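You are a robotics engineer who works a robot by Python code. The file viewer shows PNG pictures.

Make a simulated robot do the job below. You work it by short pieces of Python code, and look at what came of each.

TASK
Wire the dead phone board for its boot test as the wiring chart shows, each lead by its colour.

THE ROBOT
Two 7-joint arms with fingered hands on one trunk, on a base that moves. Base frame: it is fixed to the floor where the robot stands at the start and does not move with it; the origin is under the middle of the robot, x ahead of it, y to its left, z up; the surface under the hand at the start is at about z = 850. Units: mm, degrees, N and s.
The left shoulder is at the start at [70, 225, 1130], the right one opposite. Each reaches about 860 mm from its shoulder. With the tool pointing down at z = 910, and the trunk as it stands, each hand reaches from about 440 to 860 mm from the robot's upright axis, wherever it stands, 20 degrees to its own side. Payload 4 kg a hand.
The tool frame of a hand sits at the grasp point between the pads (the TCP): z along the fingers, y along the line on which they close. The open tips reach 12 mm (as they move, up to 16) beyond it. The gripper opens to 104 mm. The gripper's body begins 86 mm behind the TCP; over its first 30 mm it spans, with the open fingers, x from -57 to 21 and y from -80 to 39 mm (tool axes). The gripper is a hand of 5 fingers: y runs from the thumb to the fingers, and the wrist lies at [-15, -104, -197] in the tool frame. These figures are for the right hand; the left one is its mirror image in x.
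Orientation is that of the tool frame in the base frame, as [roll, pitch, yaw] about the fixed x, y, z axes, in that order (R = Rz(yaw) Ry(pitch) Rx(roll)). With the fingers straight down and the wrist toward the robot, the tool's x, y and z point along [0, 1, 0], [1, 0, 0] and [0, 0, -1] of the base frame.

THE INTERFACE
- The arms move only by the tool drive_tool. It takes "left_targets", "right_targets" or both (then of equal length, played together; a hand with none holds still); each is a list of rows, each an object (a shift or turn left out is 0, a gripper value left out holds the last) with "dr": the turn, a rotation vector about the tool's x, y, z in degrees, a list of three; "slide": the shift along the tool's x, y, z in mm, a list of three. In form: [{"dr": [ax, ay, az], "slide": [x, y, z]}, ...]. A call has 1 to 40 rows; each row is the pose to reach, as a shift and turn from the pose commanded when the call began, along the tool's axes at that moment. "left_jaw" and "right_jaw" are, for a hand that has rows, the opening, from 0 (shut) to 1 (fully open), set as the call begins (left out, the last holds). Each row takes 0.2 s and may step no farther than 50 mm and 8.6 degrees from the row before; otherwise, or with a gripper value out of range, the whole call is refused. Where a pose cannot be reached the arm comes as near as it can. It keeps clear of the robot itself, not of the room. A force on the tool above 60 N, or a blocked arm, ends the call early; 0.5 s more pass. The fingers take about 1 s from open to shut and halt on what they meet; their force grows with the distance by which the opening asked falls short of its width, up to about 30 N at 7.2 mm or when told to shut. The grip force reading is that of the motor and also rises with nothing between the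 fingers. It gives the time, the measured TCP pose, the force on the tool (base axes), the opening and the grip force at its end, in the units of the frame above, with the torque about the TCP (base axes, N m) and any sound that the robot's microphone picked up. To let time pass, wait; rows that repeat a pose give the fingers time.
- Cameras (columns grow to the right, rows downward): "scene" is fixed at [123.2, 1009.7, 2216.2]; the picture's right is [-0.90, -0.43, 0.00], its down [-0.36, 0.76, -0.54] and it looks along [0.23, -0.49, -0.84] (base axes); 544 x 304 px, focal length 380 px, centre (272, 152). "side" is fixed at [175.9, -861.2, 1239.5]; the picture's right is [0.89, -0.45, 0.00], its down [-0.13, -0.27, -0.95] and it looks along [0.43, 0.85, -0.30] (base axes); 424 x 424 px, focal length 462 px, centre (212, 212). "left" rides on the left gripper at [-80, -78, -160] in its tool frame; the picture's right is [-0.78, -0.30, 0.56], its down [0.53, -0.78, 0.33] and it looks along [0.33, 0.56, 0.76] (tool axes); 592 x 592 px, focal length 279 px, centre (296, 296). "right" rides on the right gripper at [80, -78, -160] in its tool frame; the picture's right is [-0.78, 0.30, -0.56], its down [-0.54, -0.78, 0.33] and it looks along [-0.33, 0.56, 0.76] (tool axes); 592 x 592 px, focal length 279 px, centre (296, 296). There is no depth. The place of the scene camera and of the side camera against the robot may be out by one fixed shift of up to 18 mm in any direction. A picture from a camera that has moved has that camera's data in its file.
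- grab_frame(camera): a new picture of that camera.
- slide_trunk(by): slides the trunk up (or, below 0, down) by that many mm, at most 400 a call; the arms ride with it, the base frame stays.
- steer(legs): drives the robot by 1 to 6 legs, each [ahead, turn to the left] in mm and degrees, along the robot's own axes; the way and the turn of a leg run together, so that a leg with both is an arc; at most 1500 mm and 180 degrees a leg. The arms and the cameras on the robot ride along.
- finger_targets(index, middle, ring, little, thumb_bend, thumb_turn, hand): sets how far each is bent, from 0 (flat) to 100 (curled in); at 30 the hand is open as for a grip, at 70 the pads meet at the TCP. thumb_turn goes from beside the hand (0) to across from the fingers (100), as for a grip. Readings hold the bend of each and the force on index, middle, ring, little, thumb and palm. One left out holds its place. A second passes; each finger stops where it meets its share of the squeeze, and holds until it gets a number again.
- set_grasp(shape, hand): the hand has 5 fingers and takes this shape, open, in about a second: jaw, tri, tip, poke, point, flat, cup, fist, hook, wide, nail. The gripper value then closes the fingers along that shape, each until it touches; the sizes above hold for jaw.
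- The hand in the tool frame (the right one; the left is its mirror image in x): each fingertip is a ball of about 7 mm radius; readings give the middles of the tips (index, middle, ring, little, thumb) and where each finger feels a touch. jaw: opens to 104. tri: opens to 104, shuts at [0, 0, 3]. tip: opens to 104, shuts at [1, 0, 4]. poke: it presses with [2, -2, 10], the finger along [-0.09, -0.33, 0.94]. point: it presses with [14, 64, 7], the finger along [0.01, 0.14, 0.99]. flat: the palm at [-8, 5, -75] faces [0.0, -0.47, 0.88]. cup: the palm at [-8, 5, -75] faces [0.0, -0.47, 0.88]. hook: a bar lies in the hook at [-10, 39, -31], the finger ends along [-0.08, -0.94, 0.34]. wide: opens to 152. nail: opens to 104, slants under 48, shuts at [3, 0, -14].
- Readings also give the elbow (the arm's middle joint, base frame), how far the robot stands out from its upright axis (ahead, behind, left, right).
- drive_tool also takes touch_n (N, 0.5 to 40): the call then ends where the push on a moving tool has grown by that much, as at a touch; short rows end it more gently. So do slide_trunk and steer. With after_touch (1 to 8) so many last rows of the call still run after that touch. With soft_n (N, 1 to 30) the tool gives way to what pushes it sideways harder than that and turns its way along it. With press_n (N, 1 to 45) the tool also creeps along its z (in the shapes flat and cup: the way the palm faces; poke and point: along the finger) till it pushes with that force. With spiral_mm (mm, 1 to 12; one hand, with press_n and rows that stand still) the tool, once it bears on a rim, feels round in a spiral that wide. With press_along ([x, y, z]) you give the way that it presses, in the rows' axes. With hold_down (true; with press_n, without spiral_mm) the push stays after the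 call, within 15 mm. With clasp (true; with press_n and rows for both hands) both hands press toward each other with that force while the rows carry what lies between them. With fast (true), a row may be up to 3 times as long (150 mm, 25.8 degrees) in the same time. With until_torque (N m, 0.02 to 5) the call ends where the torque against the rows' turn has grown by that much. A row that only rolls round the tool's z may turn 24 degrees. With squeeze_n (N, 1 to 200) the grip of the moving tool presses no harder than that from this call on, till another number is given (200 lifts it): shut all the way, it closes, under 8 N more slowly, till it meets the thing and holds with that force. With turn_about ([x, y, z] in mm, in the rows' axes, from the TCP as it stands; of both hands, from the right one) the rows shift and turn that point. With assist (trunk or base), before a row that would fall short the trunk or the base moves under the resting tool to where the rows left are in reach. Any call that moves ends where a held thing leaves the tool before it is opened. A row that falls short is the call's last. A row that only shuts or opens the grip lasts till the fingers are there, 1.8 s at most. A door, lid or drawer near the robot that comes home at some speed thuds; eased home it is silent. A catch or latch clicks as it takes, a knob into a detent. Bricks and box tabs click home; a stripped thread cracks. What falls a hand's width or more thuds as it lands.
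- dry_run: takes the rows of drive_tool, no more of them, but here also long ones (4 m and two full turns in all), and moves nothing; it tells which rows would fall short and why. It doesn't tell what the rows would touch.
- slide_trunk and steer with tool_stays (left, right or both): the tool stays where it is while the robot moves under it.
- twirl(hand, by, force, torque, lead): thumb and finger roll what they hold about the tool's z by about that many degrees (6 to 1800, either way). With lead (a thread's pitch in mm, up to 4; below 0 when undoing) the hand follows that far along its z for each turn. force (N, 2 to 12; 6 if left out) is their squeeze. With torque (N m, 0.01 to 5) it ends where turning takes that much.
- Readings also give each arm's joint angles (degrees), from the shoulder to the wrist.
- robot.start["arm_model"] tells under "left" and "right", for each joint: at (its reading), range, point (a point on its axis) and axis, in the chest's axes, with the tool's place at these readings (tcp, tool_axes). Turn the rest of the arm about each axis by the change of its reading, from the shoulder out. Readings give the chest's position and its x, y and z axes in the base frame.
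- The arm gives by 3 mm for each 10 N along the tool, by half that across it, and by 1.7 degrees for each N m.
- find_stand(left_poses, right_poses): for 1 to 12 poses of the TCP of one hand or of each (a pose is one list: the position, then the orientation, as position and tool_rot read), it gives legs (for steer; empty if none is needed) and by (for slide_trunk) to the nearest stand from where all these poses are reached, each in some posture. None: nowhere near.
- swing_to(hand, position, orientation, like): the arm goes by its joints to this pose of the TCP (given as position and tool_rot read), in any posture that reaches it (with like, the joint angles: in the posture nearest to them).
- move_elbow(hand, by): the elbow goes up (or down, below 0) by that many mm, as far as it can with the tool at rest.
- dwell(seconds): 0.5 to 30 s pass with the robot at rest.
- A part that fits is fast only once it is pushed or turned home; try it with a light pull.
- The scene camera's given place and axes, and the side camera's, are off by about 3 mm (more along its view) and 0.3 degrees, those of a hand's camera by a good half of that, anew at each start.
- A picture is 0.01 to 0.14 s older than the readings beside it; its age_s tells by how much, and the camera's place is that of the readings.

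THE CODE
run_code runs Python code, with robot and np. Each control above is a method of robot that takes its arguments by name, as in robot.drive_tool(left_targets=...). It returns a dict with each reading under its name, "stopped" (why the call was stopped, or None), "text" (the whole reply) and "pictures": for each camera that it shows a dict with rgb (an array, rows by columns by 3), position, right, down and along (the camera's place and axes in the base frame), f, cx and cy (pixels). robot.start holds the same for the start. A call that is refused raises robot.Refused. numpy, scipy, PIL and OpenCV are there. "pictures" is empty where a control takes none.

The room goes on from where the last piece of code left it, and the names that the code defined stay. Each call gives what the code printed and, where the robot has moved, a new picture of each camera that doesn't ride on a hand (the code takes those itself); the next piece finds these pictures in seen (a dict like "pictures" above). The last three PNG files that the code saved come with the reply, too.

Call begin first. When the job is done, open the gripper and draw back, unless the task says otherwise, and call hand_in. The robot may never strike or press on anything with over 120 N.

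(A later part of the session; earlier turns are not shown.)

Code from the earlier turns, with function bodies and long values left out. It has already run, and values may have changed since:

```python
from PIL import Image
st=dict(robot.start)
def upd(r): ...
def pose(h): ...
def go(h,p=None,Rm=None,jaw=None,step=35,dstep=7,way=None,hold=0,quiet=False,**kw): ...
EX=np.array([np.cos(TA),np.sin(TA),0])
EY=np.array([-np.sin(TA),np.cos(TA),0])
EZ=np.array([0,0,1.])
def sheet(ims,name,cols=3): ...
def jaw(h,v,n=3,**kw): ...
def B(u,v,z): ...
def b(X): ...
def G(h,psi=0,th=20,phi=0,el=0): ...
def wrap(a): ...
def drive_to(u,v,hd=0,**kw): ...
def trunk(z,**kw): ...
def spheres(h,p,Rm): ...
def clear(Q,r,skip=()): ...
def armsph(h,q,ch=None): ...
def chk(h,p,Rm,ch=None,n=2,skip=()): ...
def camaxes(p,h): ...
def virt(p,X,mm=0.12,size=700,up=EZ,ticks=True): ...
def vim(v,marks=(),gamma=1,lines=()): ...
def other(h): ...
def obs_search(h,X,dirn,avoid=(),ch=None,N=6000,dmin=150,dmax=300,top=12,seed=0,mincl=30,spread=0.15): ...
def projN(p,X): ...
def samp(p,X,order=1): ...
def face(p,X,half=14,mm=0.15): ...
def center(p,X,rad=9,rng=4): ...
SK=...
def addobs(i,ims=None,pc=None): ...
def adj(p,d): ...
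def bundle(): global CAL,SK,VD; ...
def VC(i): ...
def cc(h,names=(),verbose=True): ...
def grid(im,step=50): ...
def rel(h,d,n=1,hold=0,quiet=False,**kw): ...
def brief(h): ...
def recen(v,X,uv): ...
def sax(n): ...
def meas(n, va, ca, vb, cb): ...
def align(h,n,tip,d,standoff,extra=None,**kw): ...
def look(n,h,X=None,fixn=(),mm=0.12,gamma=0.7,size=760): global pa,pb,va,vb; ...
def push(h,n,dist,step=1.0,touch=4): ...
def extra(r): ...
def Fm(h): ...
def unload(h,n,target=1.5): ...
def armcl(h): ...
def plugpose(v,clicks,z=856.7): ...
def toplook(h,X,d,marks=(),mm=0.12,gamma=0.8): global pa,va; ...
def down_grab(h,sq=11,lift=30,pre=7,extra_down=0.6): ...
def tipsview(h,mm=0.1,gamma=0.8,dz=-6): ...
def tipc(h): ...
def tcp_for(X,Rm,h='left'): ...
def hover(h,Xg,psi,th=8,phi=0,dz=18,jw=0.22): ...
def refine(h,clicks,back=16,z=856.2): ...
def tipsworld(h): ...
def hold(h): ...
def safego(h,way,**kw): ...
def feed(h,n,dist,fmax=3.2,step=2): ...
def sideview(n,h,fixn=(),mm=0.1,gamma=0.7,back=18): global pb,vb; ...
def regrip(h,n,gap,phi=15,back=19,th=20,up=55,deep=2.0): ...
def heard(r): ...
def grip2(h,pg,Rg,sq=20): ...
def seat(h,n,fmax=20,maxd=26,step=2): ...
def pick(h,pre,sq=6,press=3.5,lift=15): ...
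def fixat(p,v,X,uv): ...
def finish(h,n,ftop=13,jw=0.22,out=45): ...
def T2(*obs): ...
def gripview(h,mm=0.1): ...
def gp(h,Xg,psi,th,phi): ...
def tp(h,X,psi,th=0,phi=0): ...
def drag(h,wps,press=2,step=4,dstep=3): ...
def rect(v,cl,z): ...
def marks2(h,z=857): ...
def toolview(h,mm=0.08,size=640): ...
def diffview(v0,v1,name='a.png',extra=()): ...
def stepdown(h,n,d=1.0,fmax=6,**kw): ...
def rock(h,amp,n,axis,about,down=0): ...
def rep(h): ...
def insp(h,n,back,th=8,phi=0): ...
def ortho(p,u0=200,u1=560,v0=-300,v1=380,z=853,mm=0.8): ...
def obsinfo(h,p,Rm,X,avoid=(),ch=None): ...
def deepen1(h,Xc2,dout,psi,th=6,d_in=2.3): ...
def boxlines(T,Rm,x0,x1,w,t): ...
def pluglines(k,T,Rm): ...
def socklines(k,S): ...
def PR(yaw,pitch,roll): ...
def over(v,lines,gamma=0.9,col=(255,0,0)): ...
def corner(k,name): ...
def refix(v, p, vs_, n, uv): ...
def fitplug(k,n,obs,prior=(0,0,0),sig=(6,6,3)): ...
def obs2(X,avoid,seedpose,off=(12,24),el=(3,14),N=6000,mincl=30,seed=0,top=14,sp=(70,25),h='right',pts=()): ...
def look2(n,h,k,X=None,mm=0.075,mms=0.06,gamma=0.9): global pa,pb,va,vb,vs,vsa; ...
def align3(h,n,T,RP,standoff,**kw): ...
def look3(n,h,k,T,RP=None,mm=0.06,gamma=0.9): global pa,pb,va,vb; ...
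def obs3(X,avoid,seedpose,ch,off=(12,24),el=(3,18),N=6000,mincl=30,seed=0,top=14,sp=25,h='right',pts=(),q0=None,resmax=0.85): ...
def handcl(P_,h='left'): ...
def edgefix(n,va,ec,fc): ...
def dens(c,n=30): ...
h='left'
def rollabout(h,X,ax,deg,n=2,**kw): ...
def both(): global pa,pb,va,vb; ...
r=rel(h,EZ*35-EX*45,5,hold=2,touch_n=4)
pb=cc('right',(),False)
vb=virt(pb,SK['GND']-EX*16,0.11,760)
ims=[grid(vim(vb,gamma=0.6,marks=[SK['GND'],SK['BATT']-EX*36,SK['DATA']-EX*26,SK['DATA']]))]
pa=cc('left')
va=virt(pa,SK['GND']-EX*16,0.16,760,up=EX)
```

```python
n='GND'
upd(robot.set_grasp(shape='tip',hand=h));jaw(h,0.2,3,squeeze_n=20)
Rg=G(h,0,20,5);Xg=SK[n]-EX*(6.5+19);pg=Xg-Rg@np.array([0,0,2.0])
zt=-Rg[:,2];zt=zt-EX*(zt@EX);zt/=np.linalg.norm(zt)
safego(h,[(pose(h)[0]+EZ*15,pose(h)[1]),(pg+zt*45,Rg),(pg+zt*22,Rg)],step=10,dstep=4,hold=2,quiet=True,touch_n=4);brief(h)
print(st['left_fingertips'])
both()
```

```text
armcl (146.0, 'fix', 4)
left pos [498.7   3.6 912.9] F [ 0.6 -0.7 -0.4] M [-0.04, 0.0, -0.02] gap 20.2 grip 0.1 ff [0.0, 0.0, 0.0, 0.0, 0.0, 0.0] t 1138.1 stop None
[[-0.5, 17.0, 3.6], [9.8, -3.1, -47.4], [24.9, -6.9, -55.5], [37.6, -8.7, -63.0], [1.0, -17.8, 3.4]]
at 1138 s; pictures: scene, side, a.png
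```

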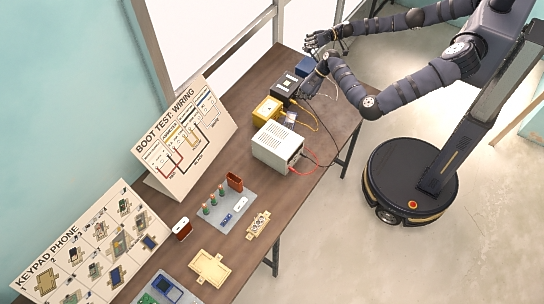

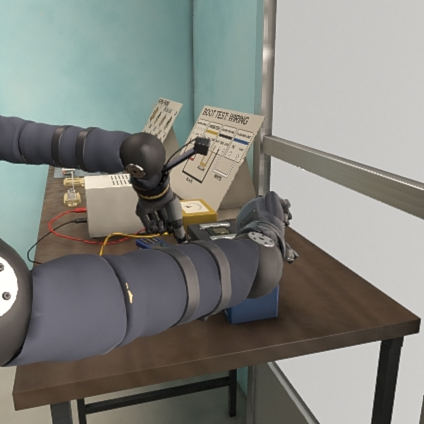

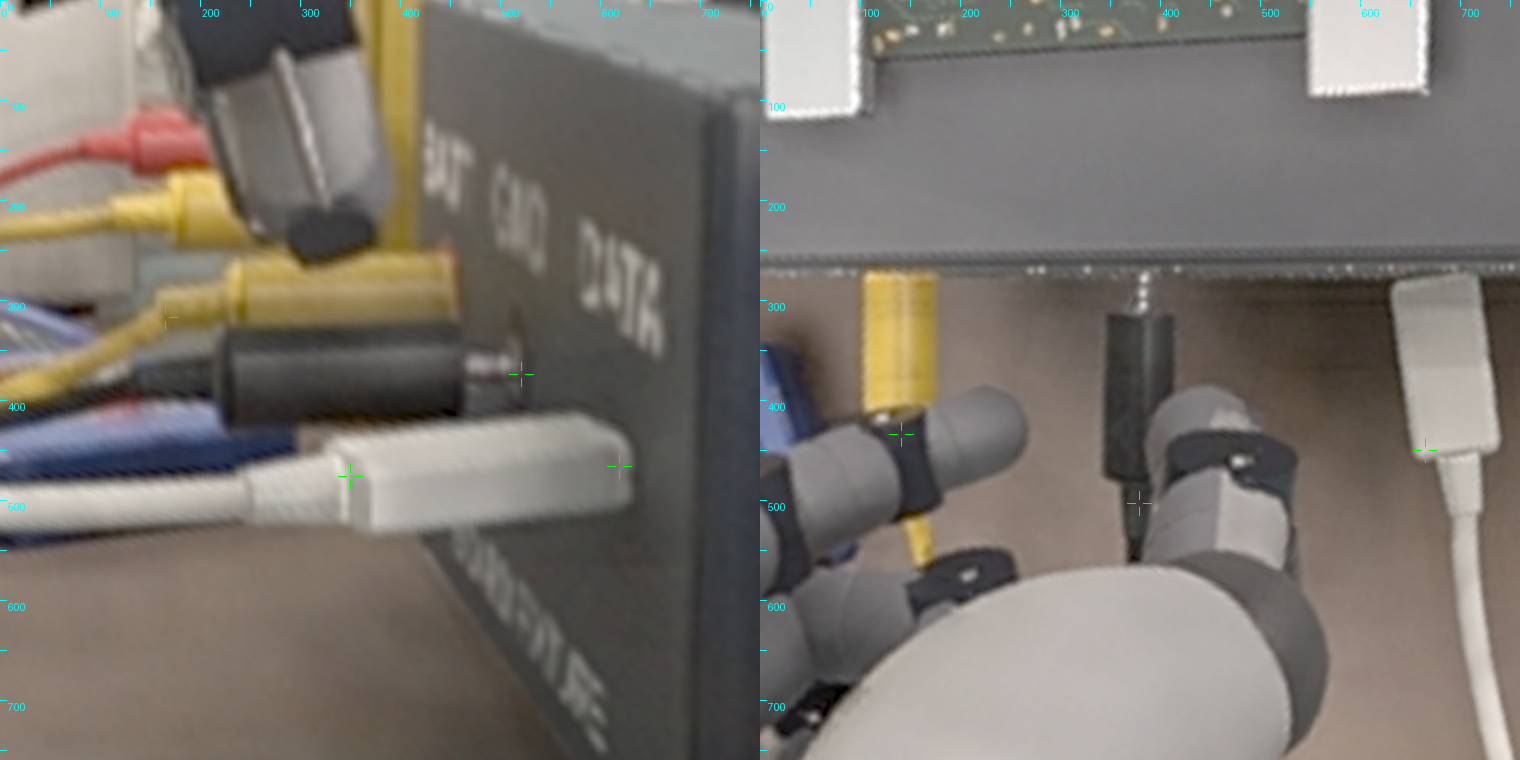

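```python
Rg=G(h,0,20,0);pg=Xg-Rg@np.array([0,0,2.0])
grip2(h,pg,Rg,sq=20)
s=seat(h,'GND',fmax=20,maxd=22,step=2);print('snap',s)
both()
```

```text
left pos [497.9   0.9 890. ] F [ 0.  -0.2  1. ] M [-0.06, -0.01, 0.03] gap 20.2 grip 0.0 ff [0.1, 0.0, 0.0, 0.1, 0.0, 0.1] t 1139.8 stop None
left pos [498.2   1.4 889.4] F [-1.5  1.4  0. ] M [0.01, 0.01, 0.08] gap 6.3 grip 19.7 ff [19.7, 0.1, 0.1, 0.0, 18.3, 0.0] t 1142.2 stop None
   gap 6.3 grip 19.7 ff 19.7 18.3 [-2.2, 9.4, 3.5] [0.1, -11.4, 2.3] [[-2.3, 4.3, 3.6], None, None, None, [-0.2, -6.6, 2.2]]
   [ 0.3 -0.   1.4] F [-3.   1.  -0.3] ff [19.6, 0.1, 0.1, 0.0, 18.4, 0.0] 6.3 [] 
   [0.8 1.7 1.1] F [-5.6  0.9  0.2] ff [19.3, 0.1, 0.0, 0.0, 18.7, 0.1] 6.1 [] 
   [1.5 1.8 1.1] F [-8.   0.9 -0.1] ff [19.1, 0.0, 0.0, 0.0, 18.9, 0.1] 6.1 [] 
   [ 3.4  1.5 -0.5] F [-10.   -0.    0.1] ff [18.9, 0.0, 0.0, 0.1, 19.1, 0.1] 6.1 [] 
   [3.3 0.9 0.9] F [-12.7  -0.5   1.3] ff [18.9, 0.0, 0.1, 0.1, 19.7, 0.0] 6.1 [] 
   [ 7.4 -0.1  1.3] F [-9.7 -0.6  0. ] ff [18.1, 0.0, 0.0, 0.0, 18.9, 0.0] 5.6 ['heard: snap'] 
   after [ 7.8 -0.2  1.2] [-12.7  -0.4   0.9] []
snap True
at 1149 s; pictures: scene, side, a.png
```

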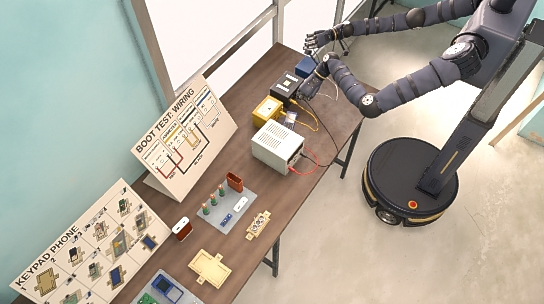

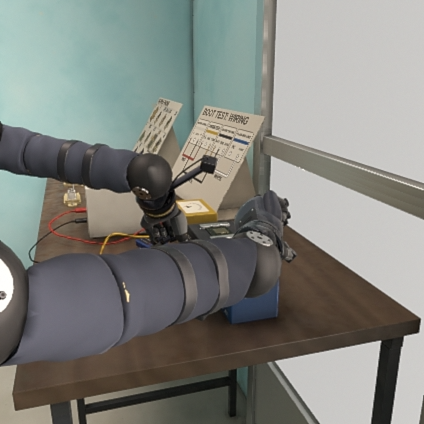

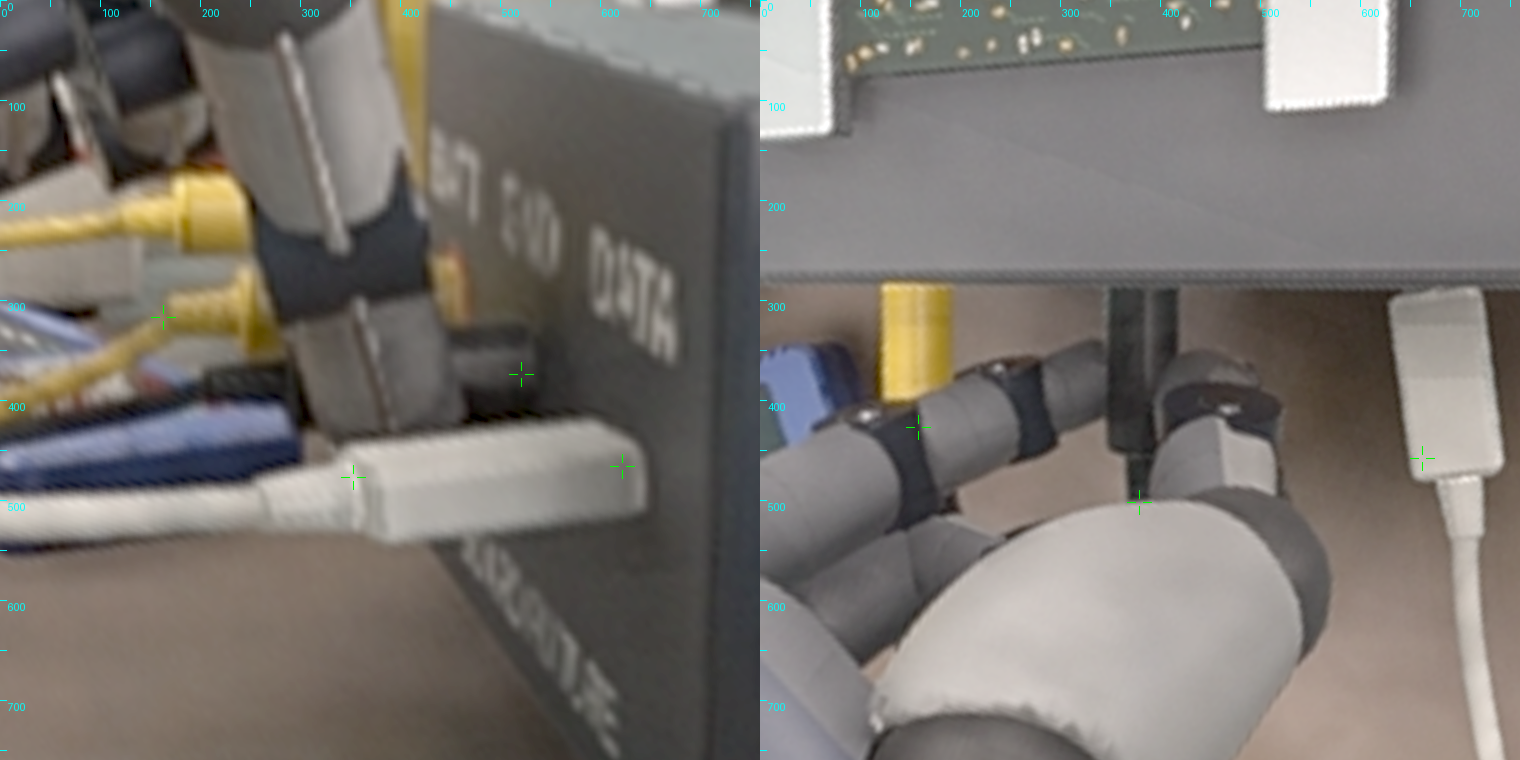

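```python
finish(h,'GND',ftop=13,jw=0.2,out=45)
r=rel(h,-EX*25-EY*25,3,hold=2,quiet=True,touch_n=4)
pb=cc('right',(),False);vb=virt(pb,SK['GND']-EX*12-EY*10,0.09,760)
ims=[grid(vim(vb,gamma=0.6,marks=[SK['GND'],SK['BATT'],SK['DATA']-EX*26,SK['DATA']]))]
pa=cc('left');va=virt(pa,SK['GND']-EX*16,0.16,760,up=EX)
ims.append(grid(vim(va,gamma=0.6,marks=[SK[n]-EX*k for n in('GND','BATT','DATA') for k in (0,26)])))
va2=virt(pa,SK['DATA']-EX*10,0.06,760,up=EX)
ims.append(grid(vim(va2,gamma=0.8,marks=[SK['DATA'],SK['DATA']-EX*26])))
sheet(ims,'a.png',cols=2)
```

```text
pull [-5.1  0.3  0.6] []
   pull [ 1.  -0.9  0.1] []
   pull [ 3.2 -1.2 -0.1] []
left pos [503.5   2.3 890.8] F [-0.2 -1.3  0.9] M [0.01, 0.01, -0.02] gap 23.2 grip 0.0 ff [0.0, 0.0, 0.0, 0.0, 0.0, 0.0] t 1155.4 stop None
left pos [493.6   2.9 936.5] F [0.1 0.1 0.6] M [-0.01, 0.0, 0.03] gap 23.2 grip 0.1 ff [0.0, 0.1, 0.1, 0.0, 0.0, 0.0] t 1158.0 stop None
at 1161 s; pictures: scene, side, a.png
```

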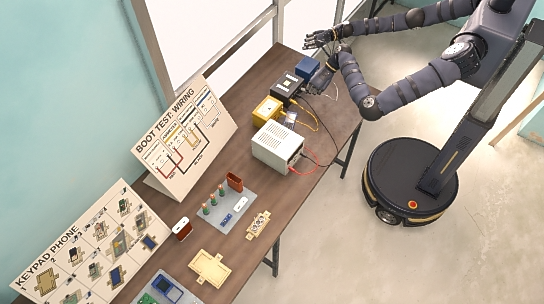

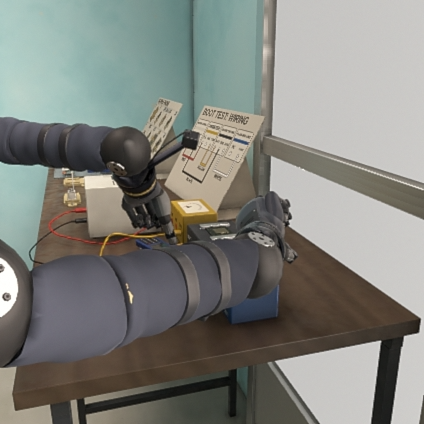

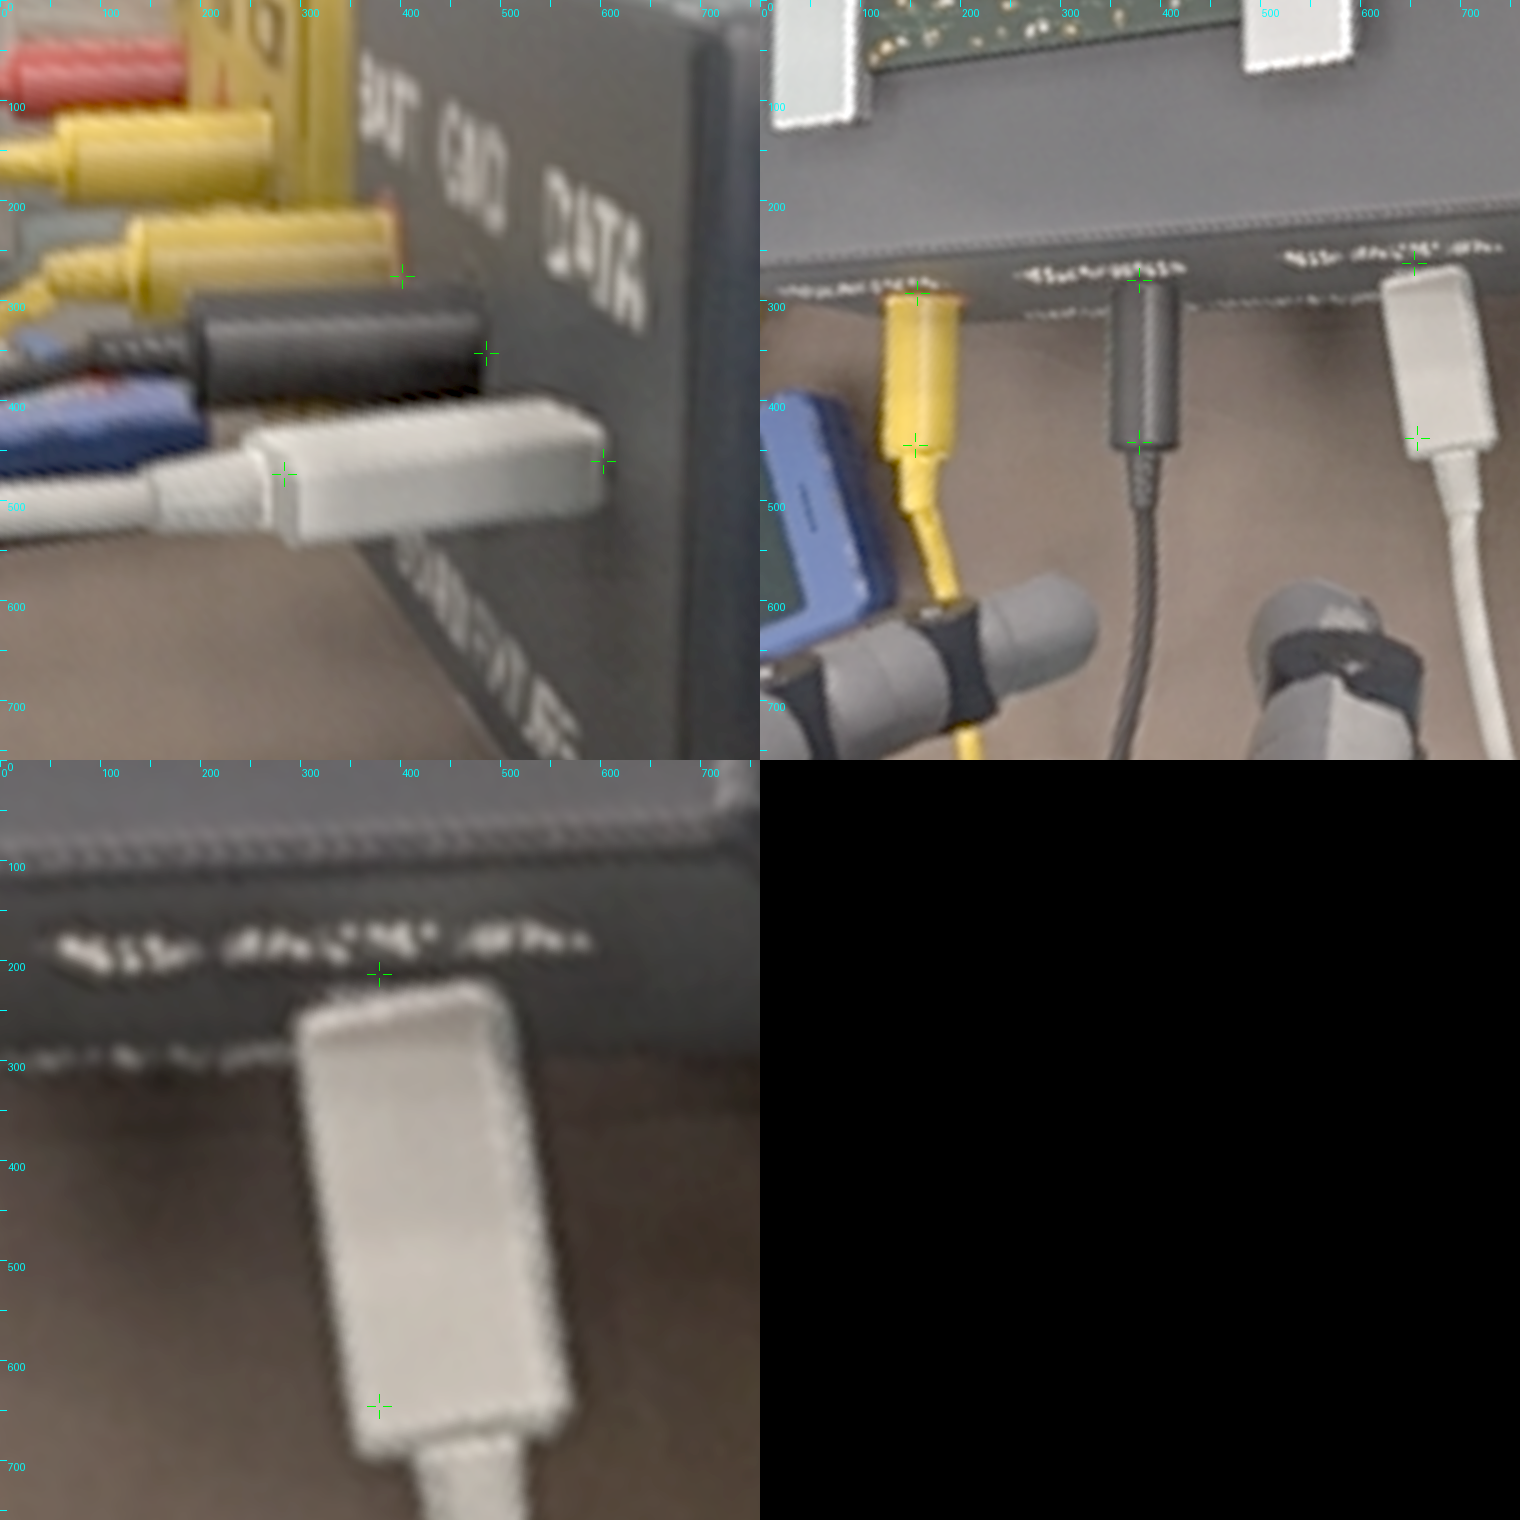

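```python
n='DATA'
Rg=G(h,0,20,3);Xg=SK[n]+B(-19.5,-3.2,-0.4);pg=Xg-Rg@np.array([0,0,2.6])
zt=-Rg[:,2];zt=zt-EX*(zt@EX);zt/=np.linalg.norm(zt)
print('handcl',handcl((pg,Rg),'left'))
safego(h,[(pg+zt*40,Rg),(pg+zt*18,Rg)],step=8,dstep=4,hold=2,quiet=True,touch_n=4);brief(h)
def bothD(n='DATA'):
    global pa,pb,va,vb
    pb=cc('right',(),False);vb=virt(pb,SK[n]-EX*14,0.08,760)
    ims=[grid(vim(vb,gamma=0.6,marks=[SK[n]-EX*26,SK[n]]))]
    pa=cc('left');va=virt(pa,SK[n]-EX*14+EY*12,0.12,760,up=EX)
    ims.append(grid(vim(va,gamma=0.7,marks=[SK[m]-EX*k for m in('GND','DATA') for k in (0,26)])))
    sheet(ims,'a.png',cols=2)
bothD()
```

```text
handcl 71
   armcl (144.3, 'flash', 4)
left pos [503.4 -46.2 908.1] F [-0.5 -0.3 -0.3] M [-0.02, 0.04, -0.02] gap 23.2 grip 0.0 ff [0.0, 0.0, 0.0, 0.0, 0.0, 0.0] t 1163.8 stop None
at 1164 s; pictures: scene, side, a.png
```

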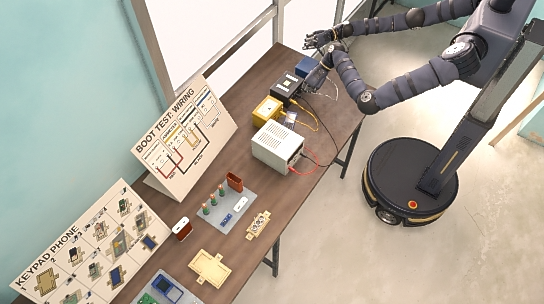

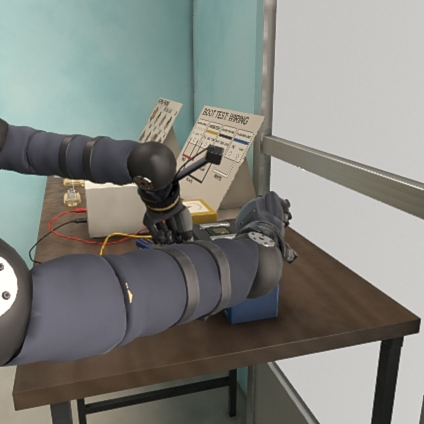

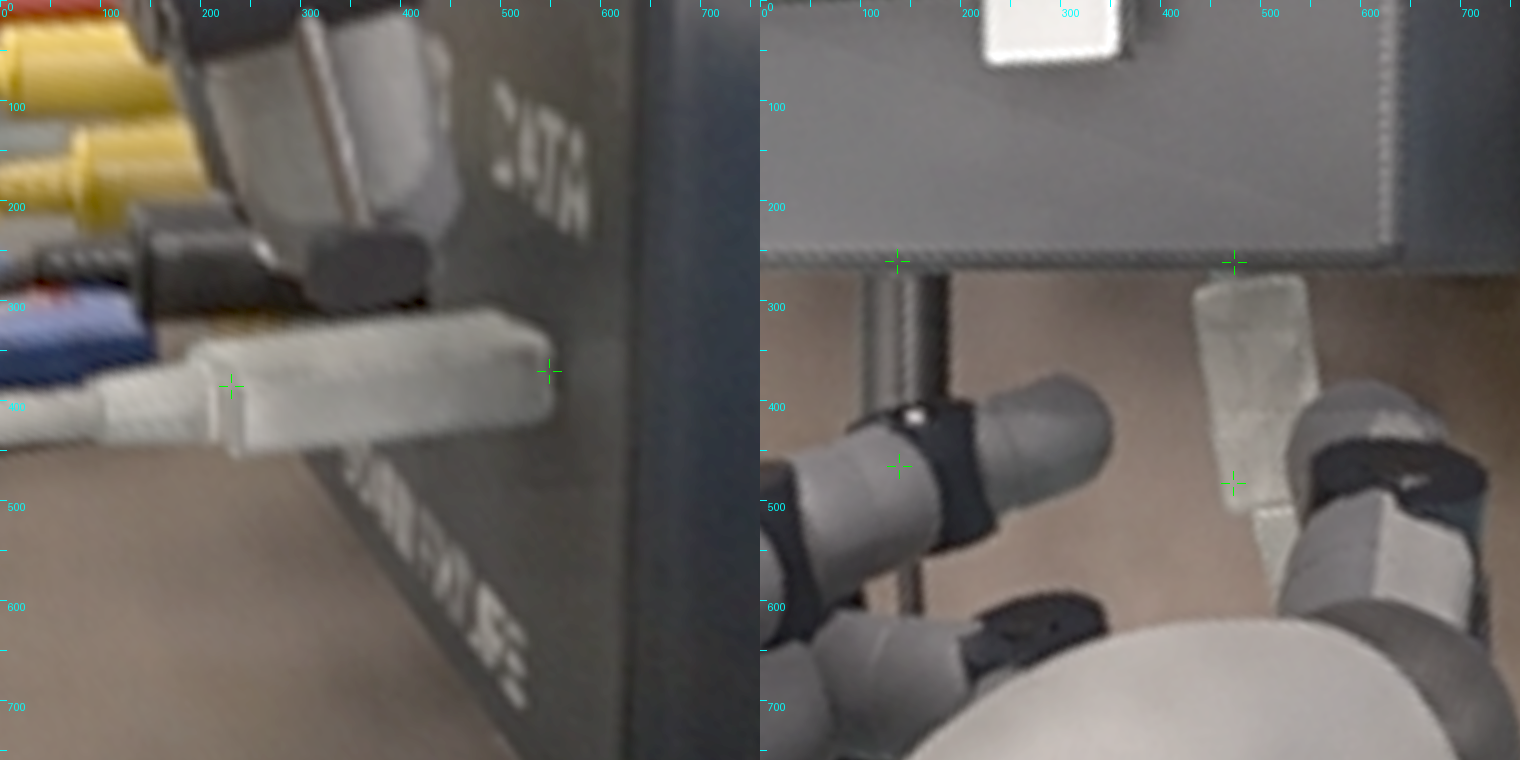

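```python
go(h,pg,Rg,step=5,hold=2,quiet=True,touch_n=3);brief(h)
e=pg-pose(h)[0];print(b(e))
if np.linalg.norm(e)>1.2: rel(h,e*0.6,1,hold=2,quiet=True)
jaw(h,0.0,1,squeeze_n=7);r=jaw(h,0.0,4);brief(h);hold(h);print(heard(r))
for i in range(3):
    r=rel(h,EY*1.1+EX*0.8,1,hold=2,quiet=True);print(b(pose(h)[0]),Fm(h),st['left_finger forces'],st['left_finger_gap'],heard(r))
bothD()
```

```text
left pos [504.2 -43.7 892. ] F [ 0.  -0.8 -0.1] M [-0.02, 0.02, 0.0] gap 23.2 grip 0.0 ff [0.0, 0.1, 0.0, 0.0, 0.0, 0.1] t 1165.2 stop None
[-0.1 -2.8 -1.3]
left pos [504.6 -46.  891.4] F [-0.5  0.6 -0.5] M [0.0, 0.0, 0.01] gap 9.7 grip 7.2 ff [6.5, 0.1, 0.0, 0.0, 5.5, 0.0] t 1168.2 stop None
   gap 9.7 grip 7.2 ff 6.5 5.5 [-1.7, 11.0, 4.7] [0.6, -12.4, 3.0] [[-2.5, 7.5, 3.7], None, None, None, [-0.3, -5.7, 2.1]]
[]
[505.6 -45.  891.2] [-1.5  1.   0.2] [6.3, 0.0, 0.0, 0.1, 5.9, 0.0] 9.7 []
[505.  -44.  890.7] [-3.  -0.   0.2] [6.2, 0.0, 0.0, 0.0, 6.0, 0.0] 8.6 []
[504.6 -43.8 890.6] [-3.7 -0.2  0. ] [5.6, 0.1, 0.1, 0.1, 6.2, 0.0] 8.5 []
at 1170 s; pictures: scene, side, a.png
```

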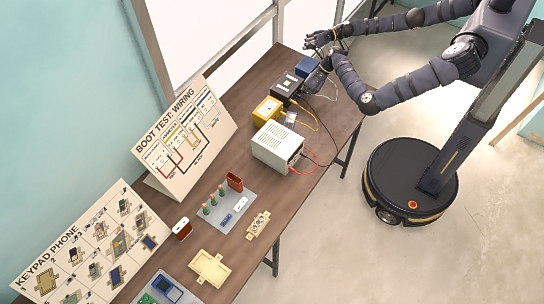

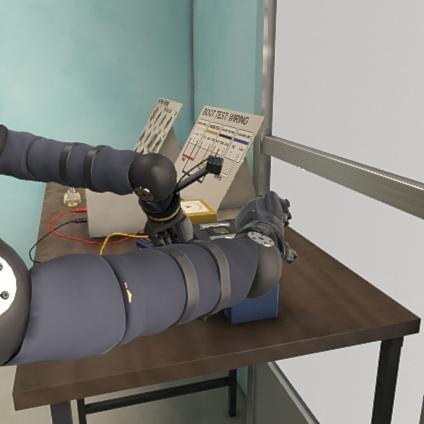

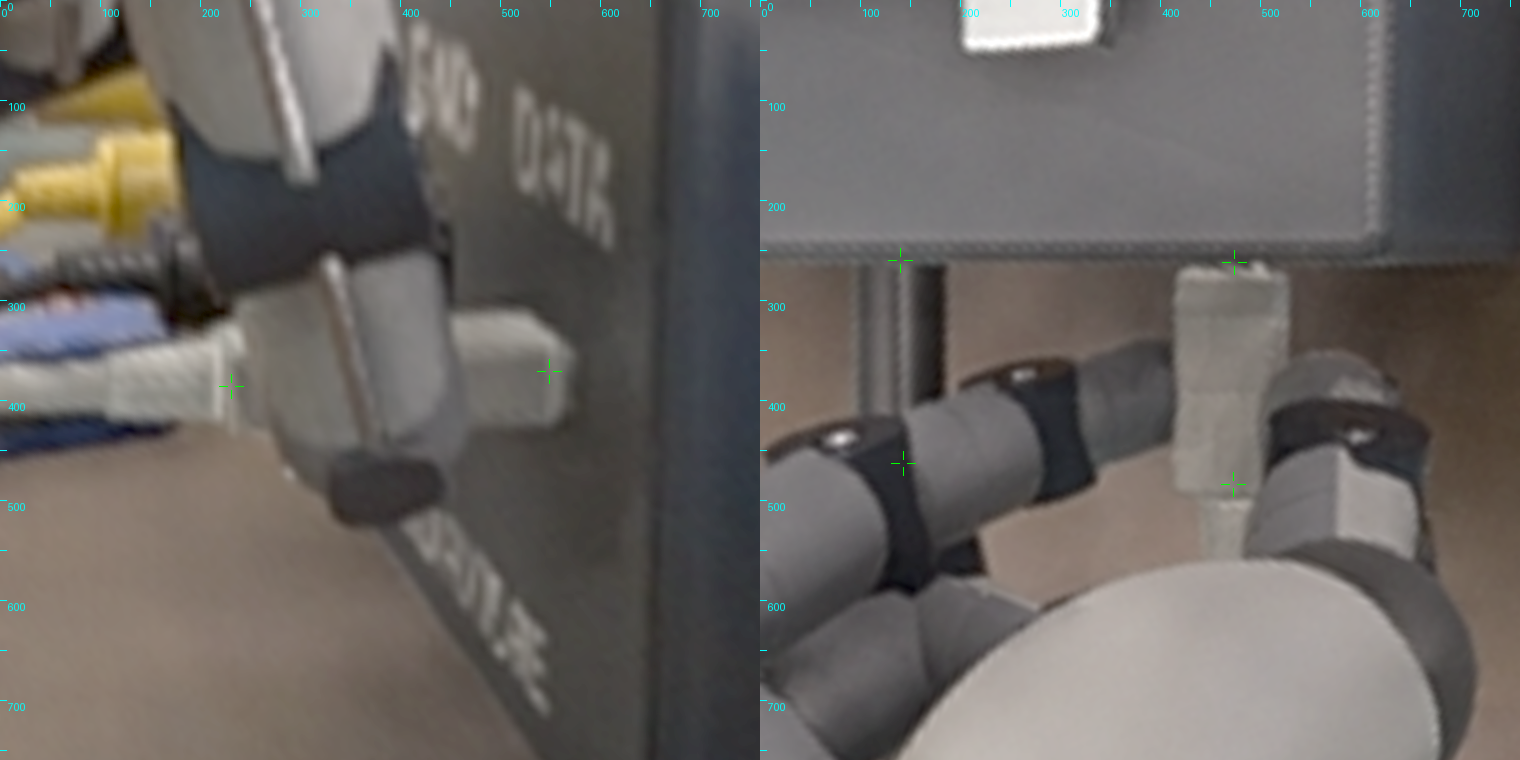

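```python
r=jaw(h,0.0,3,squeeze_n=18);brief(h);hold(h)
s=seat(h,'DATA',fmax=14,maxd=12,step=1.5);print('snap',s)
bothD()
```

```text
left pos [504.9 -43.8 890.7] F [-4.9 -0.6 -0.5] M [-0.01, 0.0, -0.01] gap 8.7 grip 18.2 ff [15.3, 0.0, 0.0, 0.1, 15.8, 0.1] t 1171.0 stop None
   gap 8.7 grip 18.2 ff 15.3 15.8 [-0.6, 10.4, 4.0] [0.1, -10.4, 2.8] [[-0.5, 5.8, 4.2], None, None, None, [-0.5, -5.5, 1.7]]
   [ 0.1 -0.8  0.7] F [-4.9 -0.1  0.1] ff [15.4, 0.1, 0.0, 0.0, 16.0, 0.0] 8.5 [] 
   [ 1.6 -0.2  1.3] F [-7.2 -0.3 -0.3] ff [15.6, 0.1, 0.1, 0.0, 16.2, 0.0] 8.5 [] 
   [ 2.1 -0.2  1.2] F [-8.7 -0.4  0.1] ff [15.4, 0.1, 0.0, 0.0, 16.7, 0.0] 8.3 [] 
   [3.3 1.2 0.2] F [-11.2  -1.2   0.2] ff [15.3, 0.1, 0.0, 0.0, 17.0, 0.0] 8.2 [] 
   [ 3.7 -0.5  0.4] F [-13.5  -1.1   0. ] ff [14.8, 0.1, 0.1, 0.1, 16.9, 0.0] 8.2 [] 
   [5.  0.8 0.6] F [-15.2  -1.3  -0. ] ff [14.8, 0.0, 0.1, 0.0, 16.7, 0.0] 8.2 [] 
snap False
at 1177 s; pictures: scene, side, a.png
```

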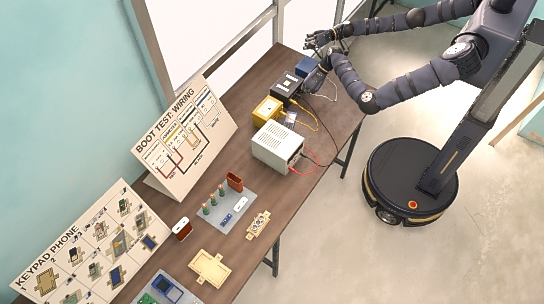

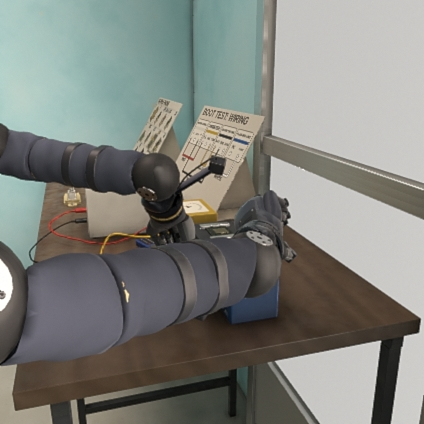

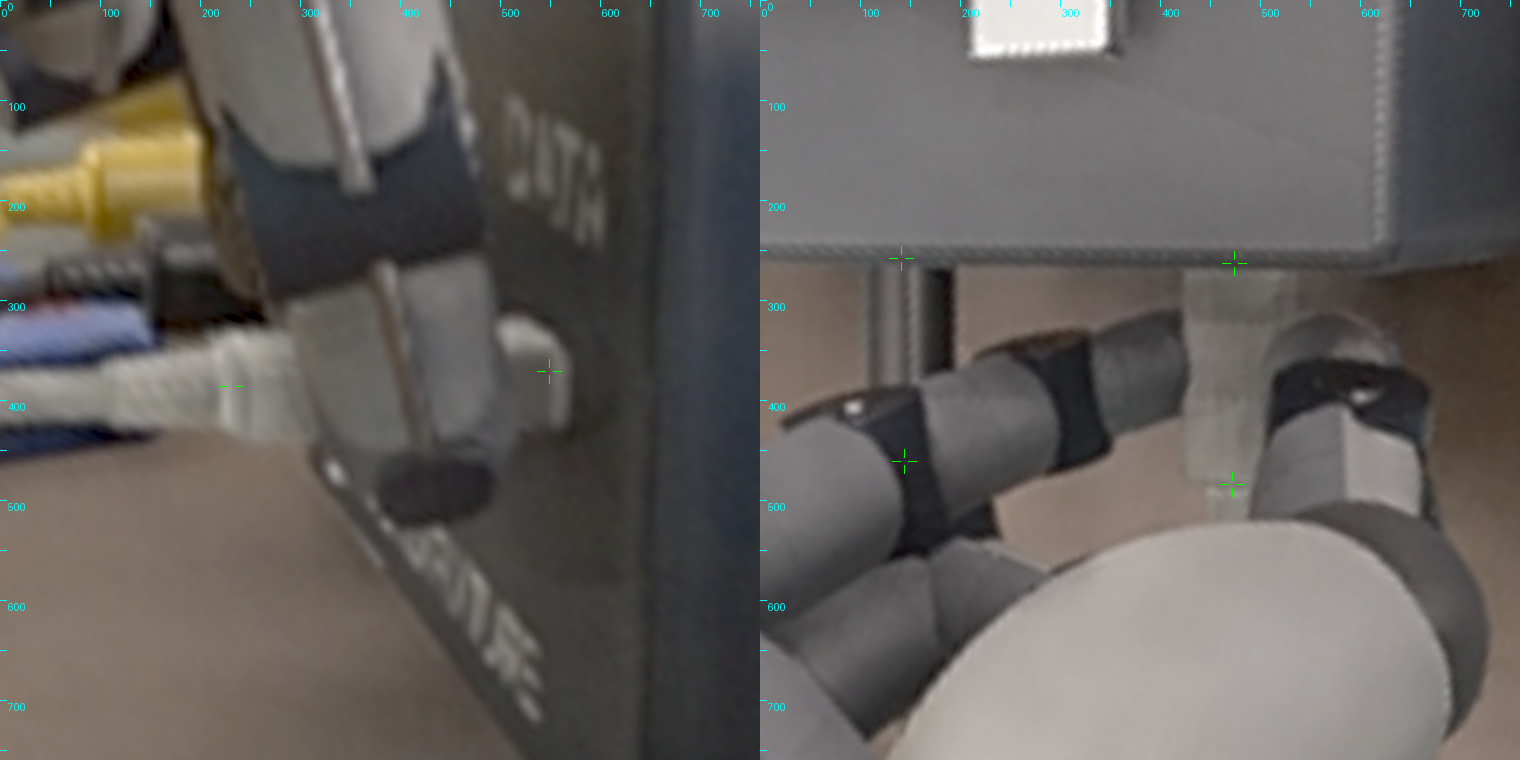

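```python
for i in range(9):
    f=Fm(h)[0]
    if f>2.0: break
    r=rel(h,-EX*min(5,max(0.6,(2.2-f)*0.4))+EY*Fm(h)[1]*0.2,2,hold=3,quiet=True);print('   pull',b(pose(h)[0]),Fm(h),heard(r))
pa=cc('left');v1=virt(pa,SK['DATA']-EX*14,0.08,760,up=EX);im1=grid(vim(v1,gamma=0.7))
for i in range(8):
    if -Fm(h)[0]>9: break
    r=rel(h,EX*1.8,2,hold=2,quiet=True);print('   push',b(pose(h)[0]),Fm(h),heard(r))
for i in range(5):
    f=Fm(h)[0]
    if f>-2.0: break
    r=rel(h,-EX*max(0.6,(-1.2-f)*0.4),2,hold=3,quiet=True);print('   ease',b(pose(h)[0]),Fm(h),heard(r))
pa=cc('left');v2=virt(pa,SK['DATA']-EX*14,0.08,760,up=EX);im2=grid(vim(v2,gamma=0.7))
sheet([im1,im2],'a.png')
```

```text
pull [507.1 -44.6 891.6] [-7.8  0.5 -0. ] []
   pull [507.2 -43.7 890.3] [-1.6  0.4 -0. ] []
   pull [506.7 -44.5 890.2] [ 2.2 -0.8 -0.1] []
   push [505.5 -43.6 890.8] [ 0.1 -0.1  0.2] []
   push [507.7 -45.6 890.5] [-3.5  1.2 -0.2] []
   push [508.6 -44.2 891.4] [-4.5 -0.2 -0.2] []
   push [509.1 -44.3 891.3] [-7.1  0.3  0.2] []
   push [509.8 -43.6 890.9] [-9.5  0.4 -0.1] []
   ease [509.2 -43.8 891.1] [-6.1  0.1 -0.1] []
   ease [508.4 -44.3 891.6] [-3.5  0.8  0.1] []
   ease [508.5 -44.9 891.3] [-1.1  0.8  0.1] []
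at 1189 s; pictures: scene, side, a.png
```

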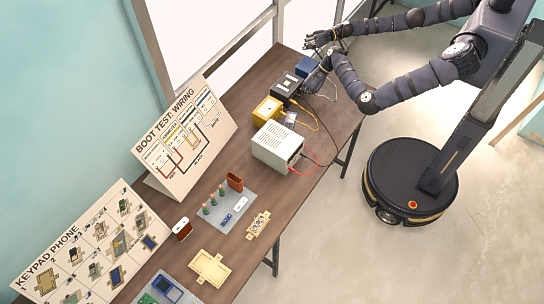

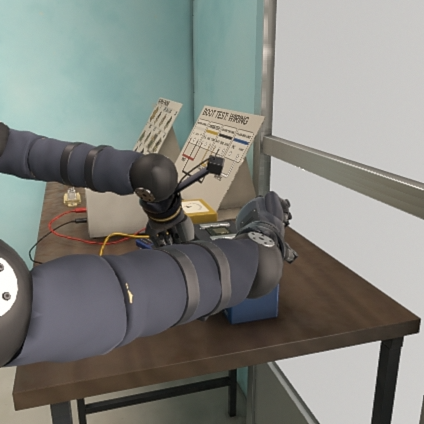

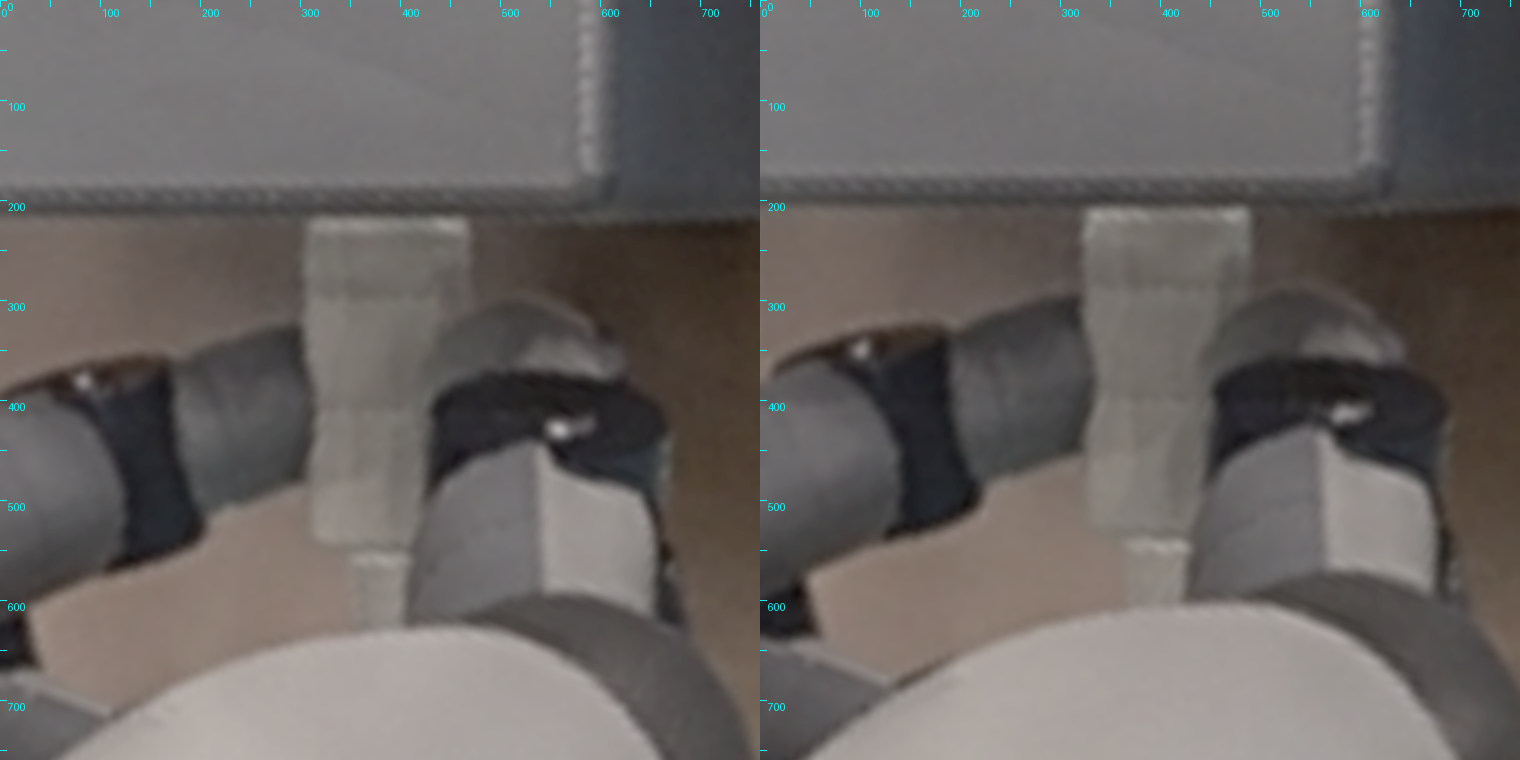

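```python
r=jaw(h,0.22,3);brief(h)
r=rel(h,EZ*45-EX*8,5,hold=1,touch_n=4)
r=rel(h,-EX*35+EY*20,3,hold=2,quiet=True,touch_n=4)
pb=cc('right',(),False);vb=virt(pb,SK['GND']-EX*12-EY*10,0.09,760)
ims=[grid(vim(vb,gamma=0.6,marks=[SK['GND'],SK['BATT'],SK['DATA']-EX*26,SK['DATA']]))]
pa=cc('left');va=virt(pa,SK['GND']-EX*16,0.16,760,up=EX)
ims.append(grid(vim(va,gamma=0.6,marks=[SK[n]-EX*k for n in('GND','BATT','DATA') for k in (0,26)])))
vb2=virt(pb,SK['PHONE']-EX*12,0.09,760)
ims.append(grid(vim(vb2,gamma=0.8,marks=[SK['PHONE']])))
ims.append(Image.fromarray(pa['rgb']).resize((760,760)))
sheet(ims,'a.png',cols=2)
```

```text
left pos [508.5 -45.3 891.3] F [-0.3 -0.1  0. ] M [0.01, -0.01, -0.01] gap 23.1 grip 0.1 ff [0.0, 0.0, 0.1, 0.0, 0.0, 0.0] t 1190.5 stop None
left pos [500.4 -44.1 936.3] F [ 0.7 -0.2 -0.4] M [0.02, -0.01, -0.01] gap 23.1 grip 0.1 ff [0.0, 0.0, 0.0, 0.0, 0.0, 0.0] t 1192.8 stop None
at 1195 s; pictures: scene, side, a.png
```

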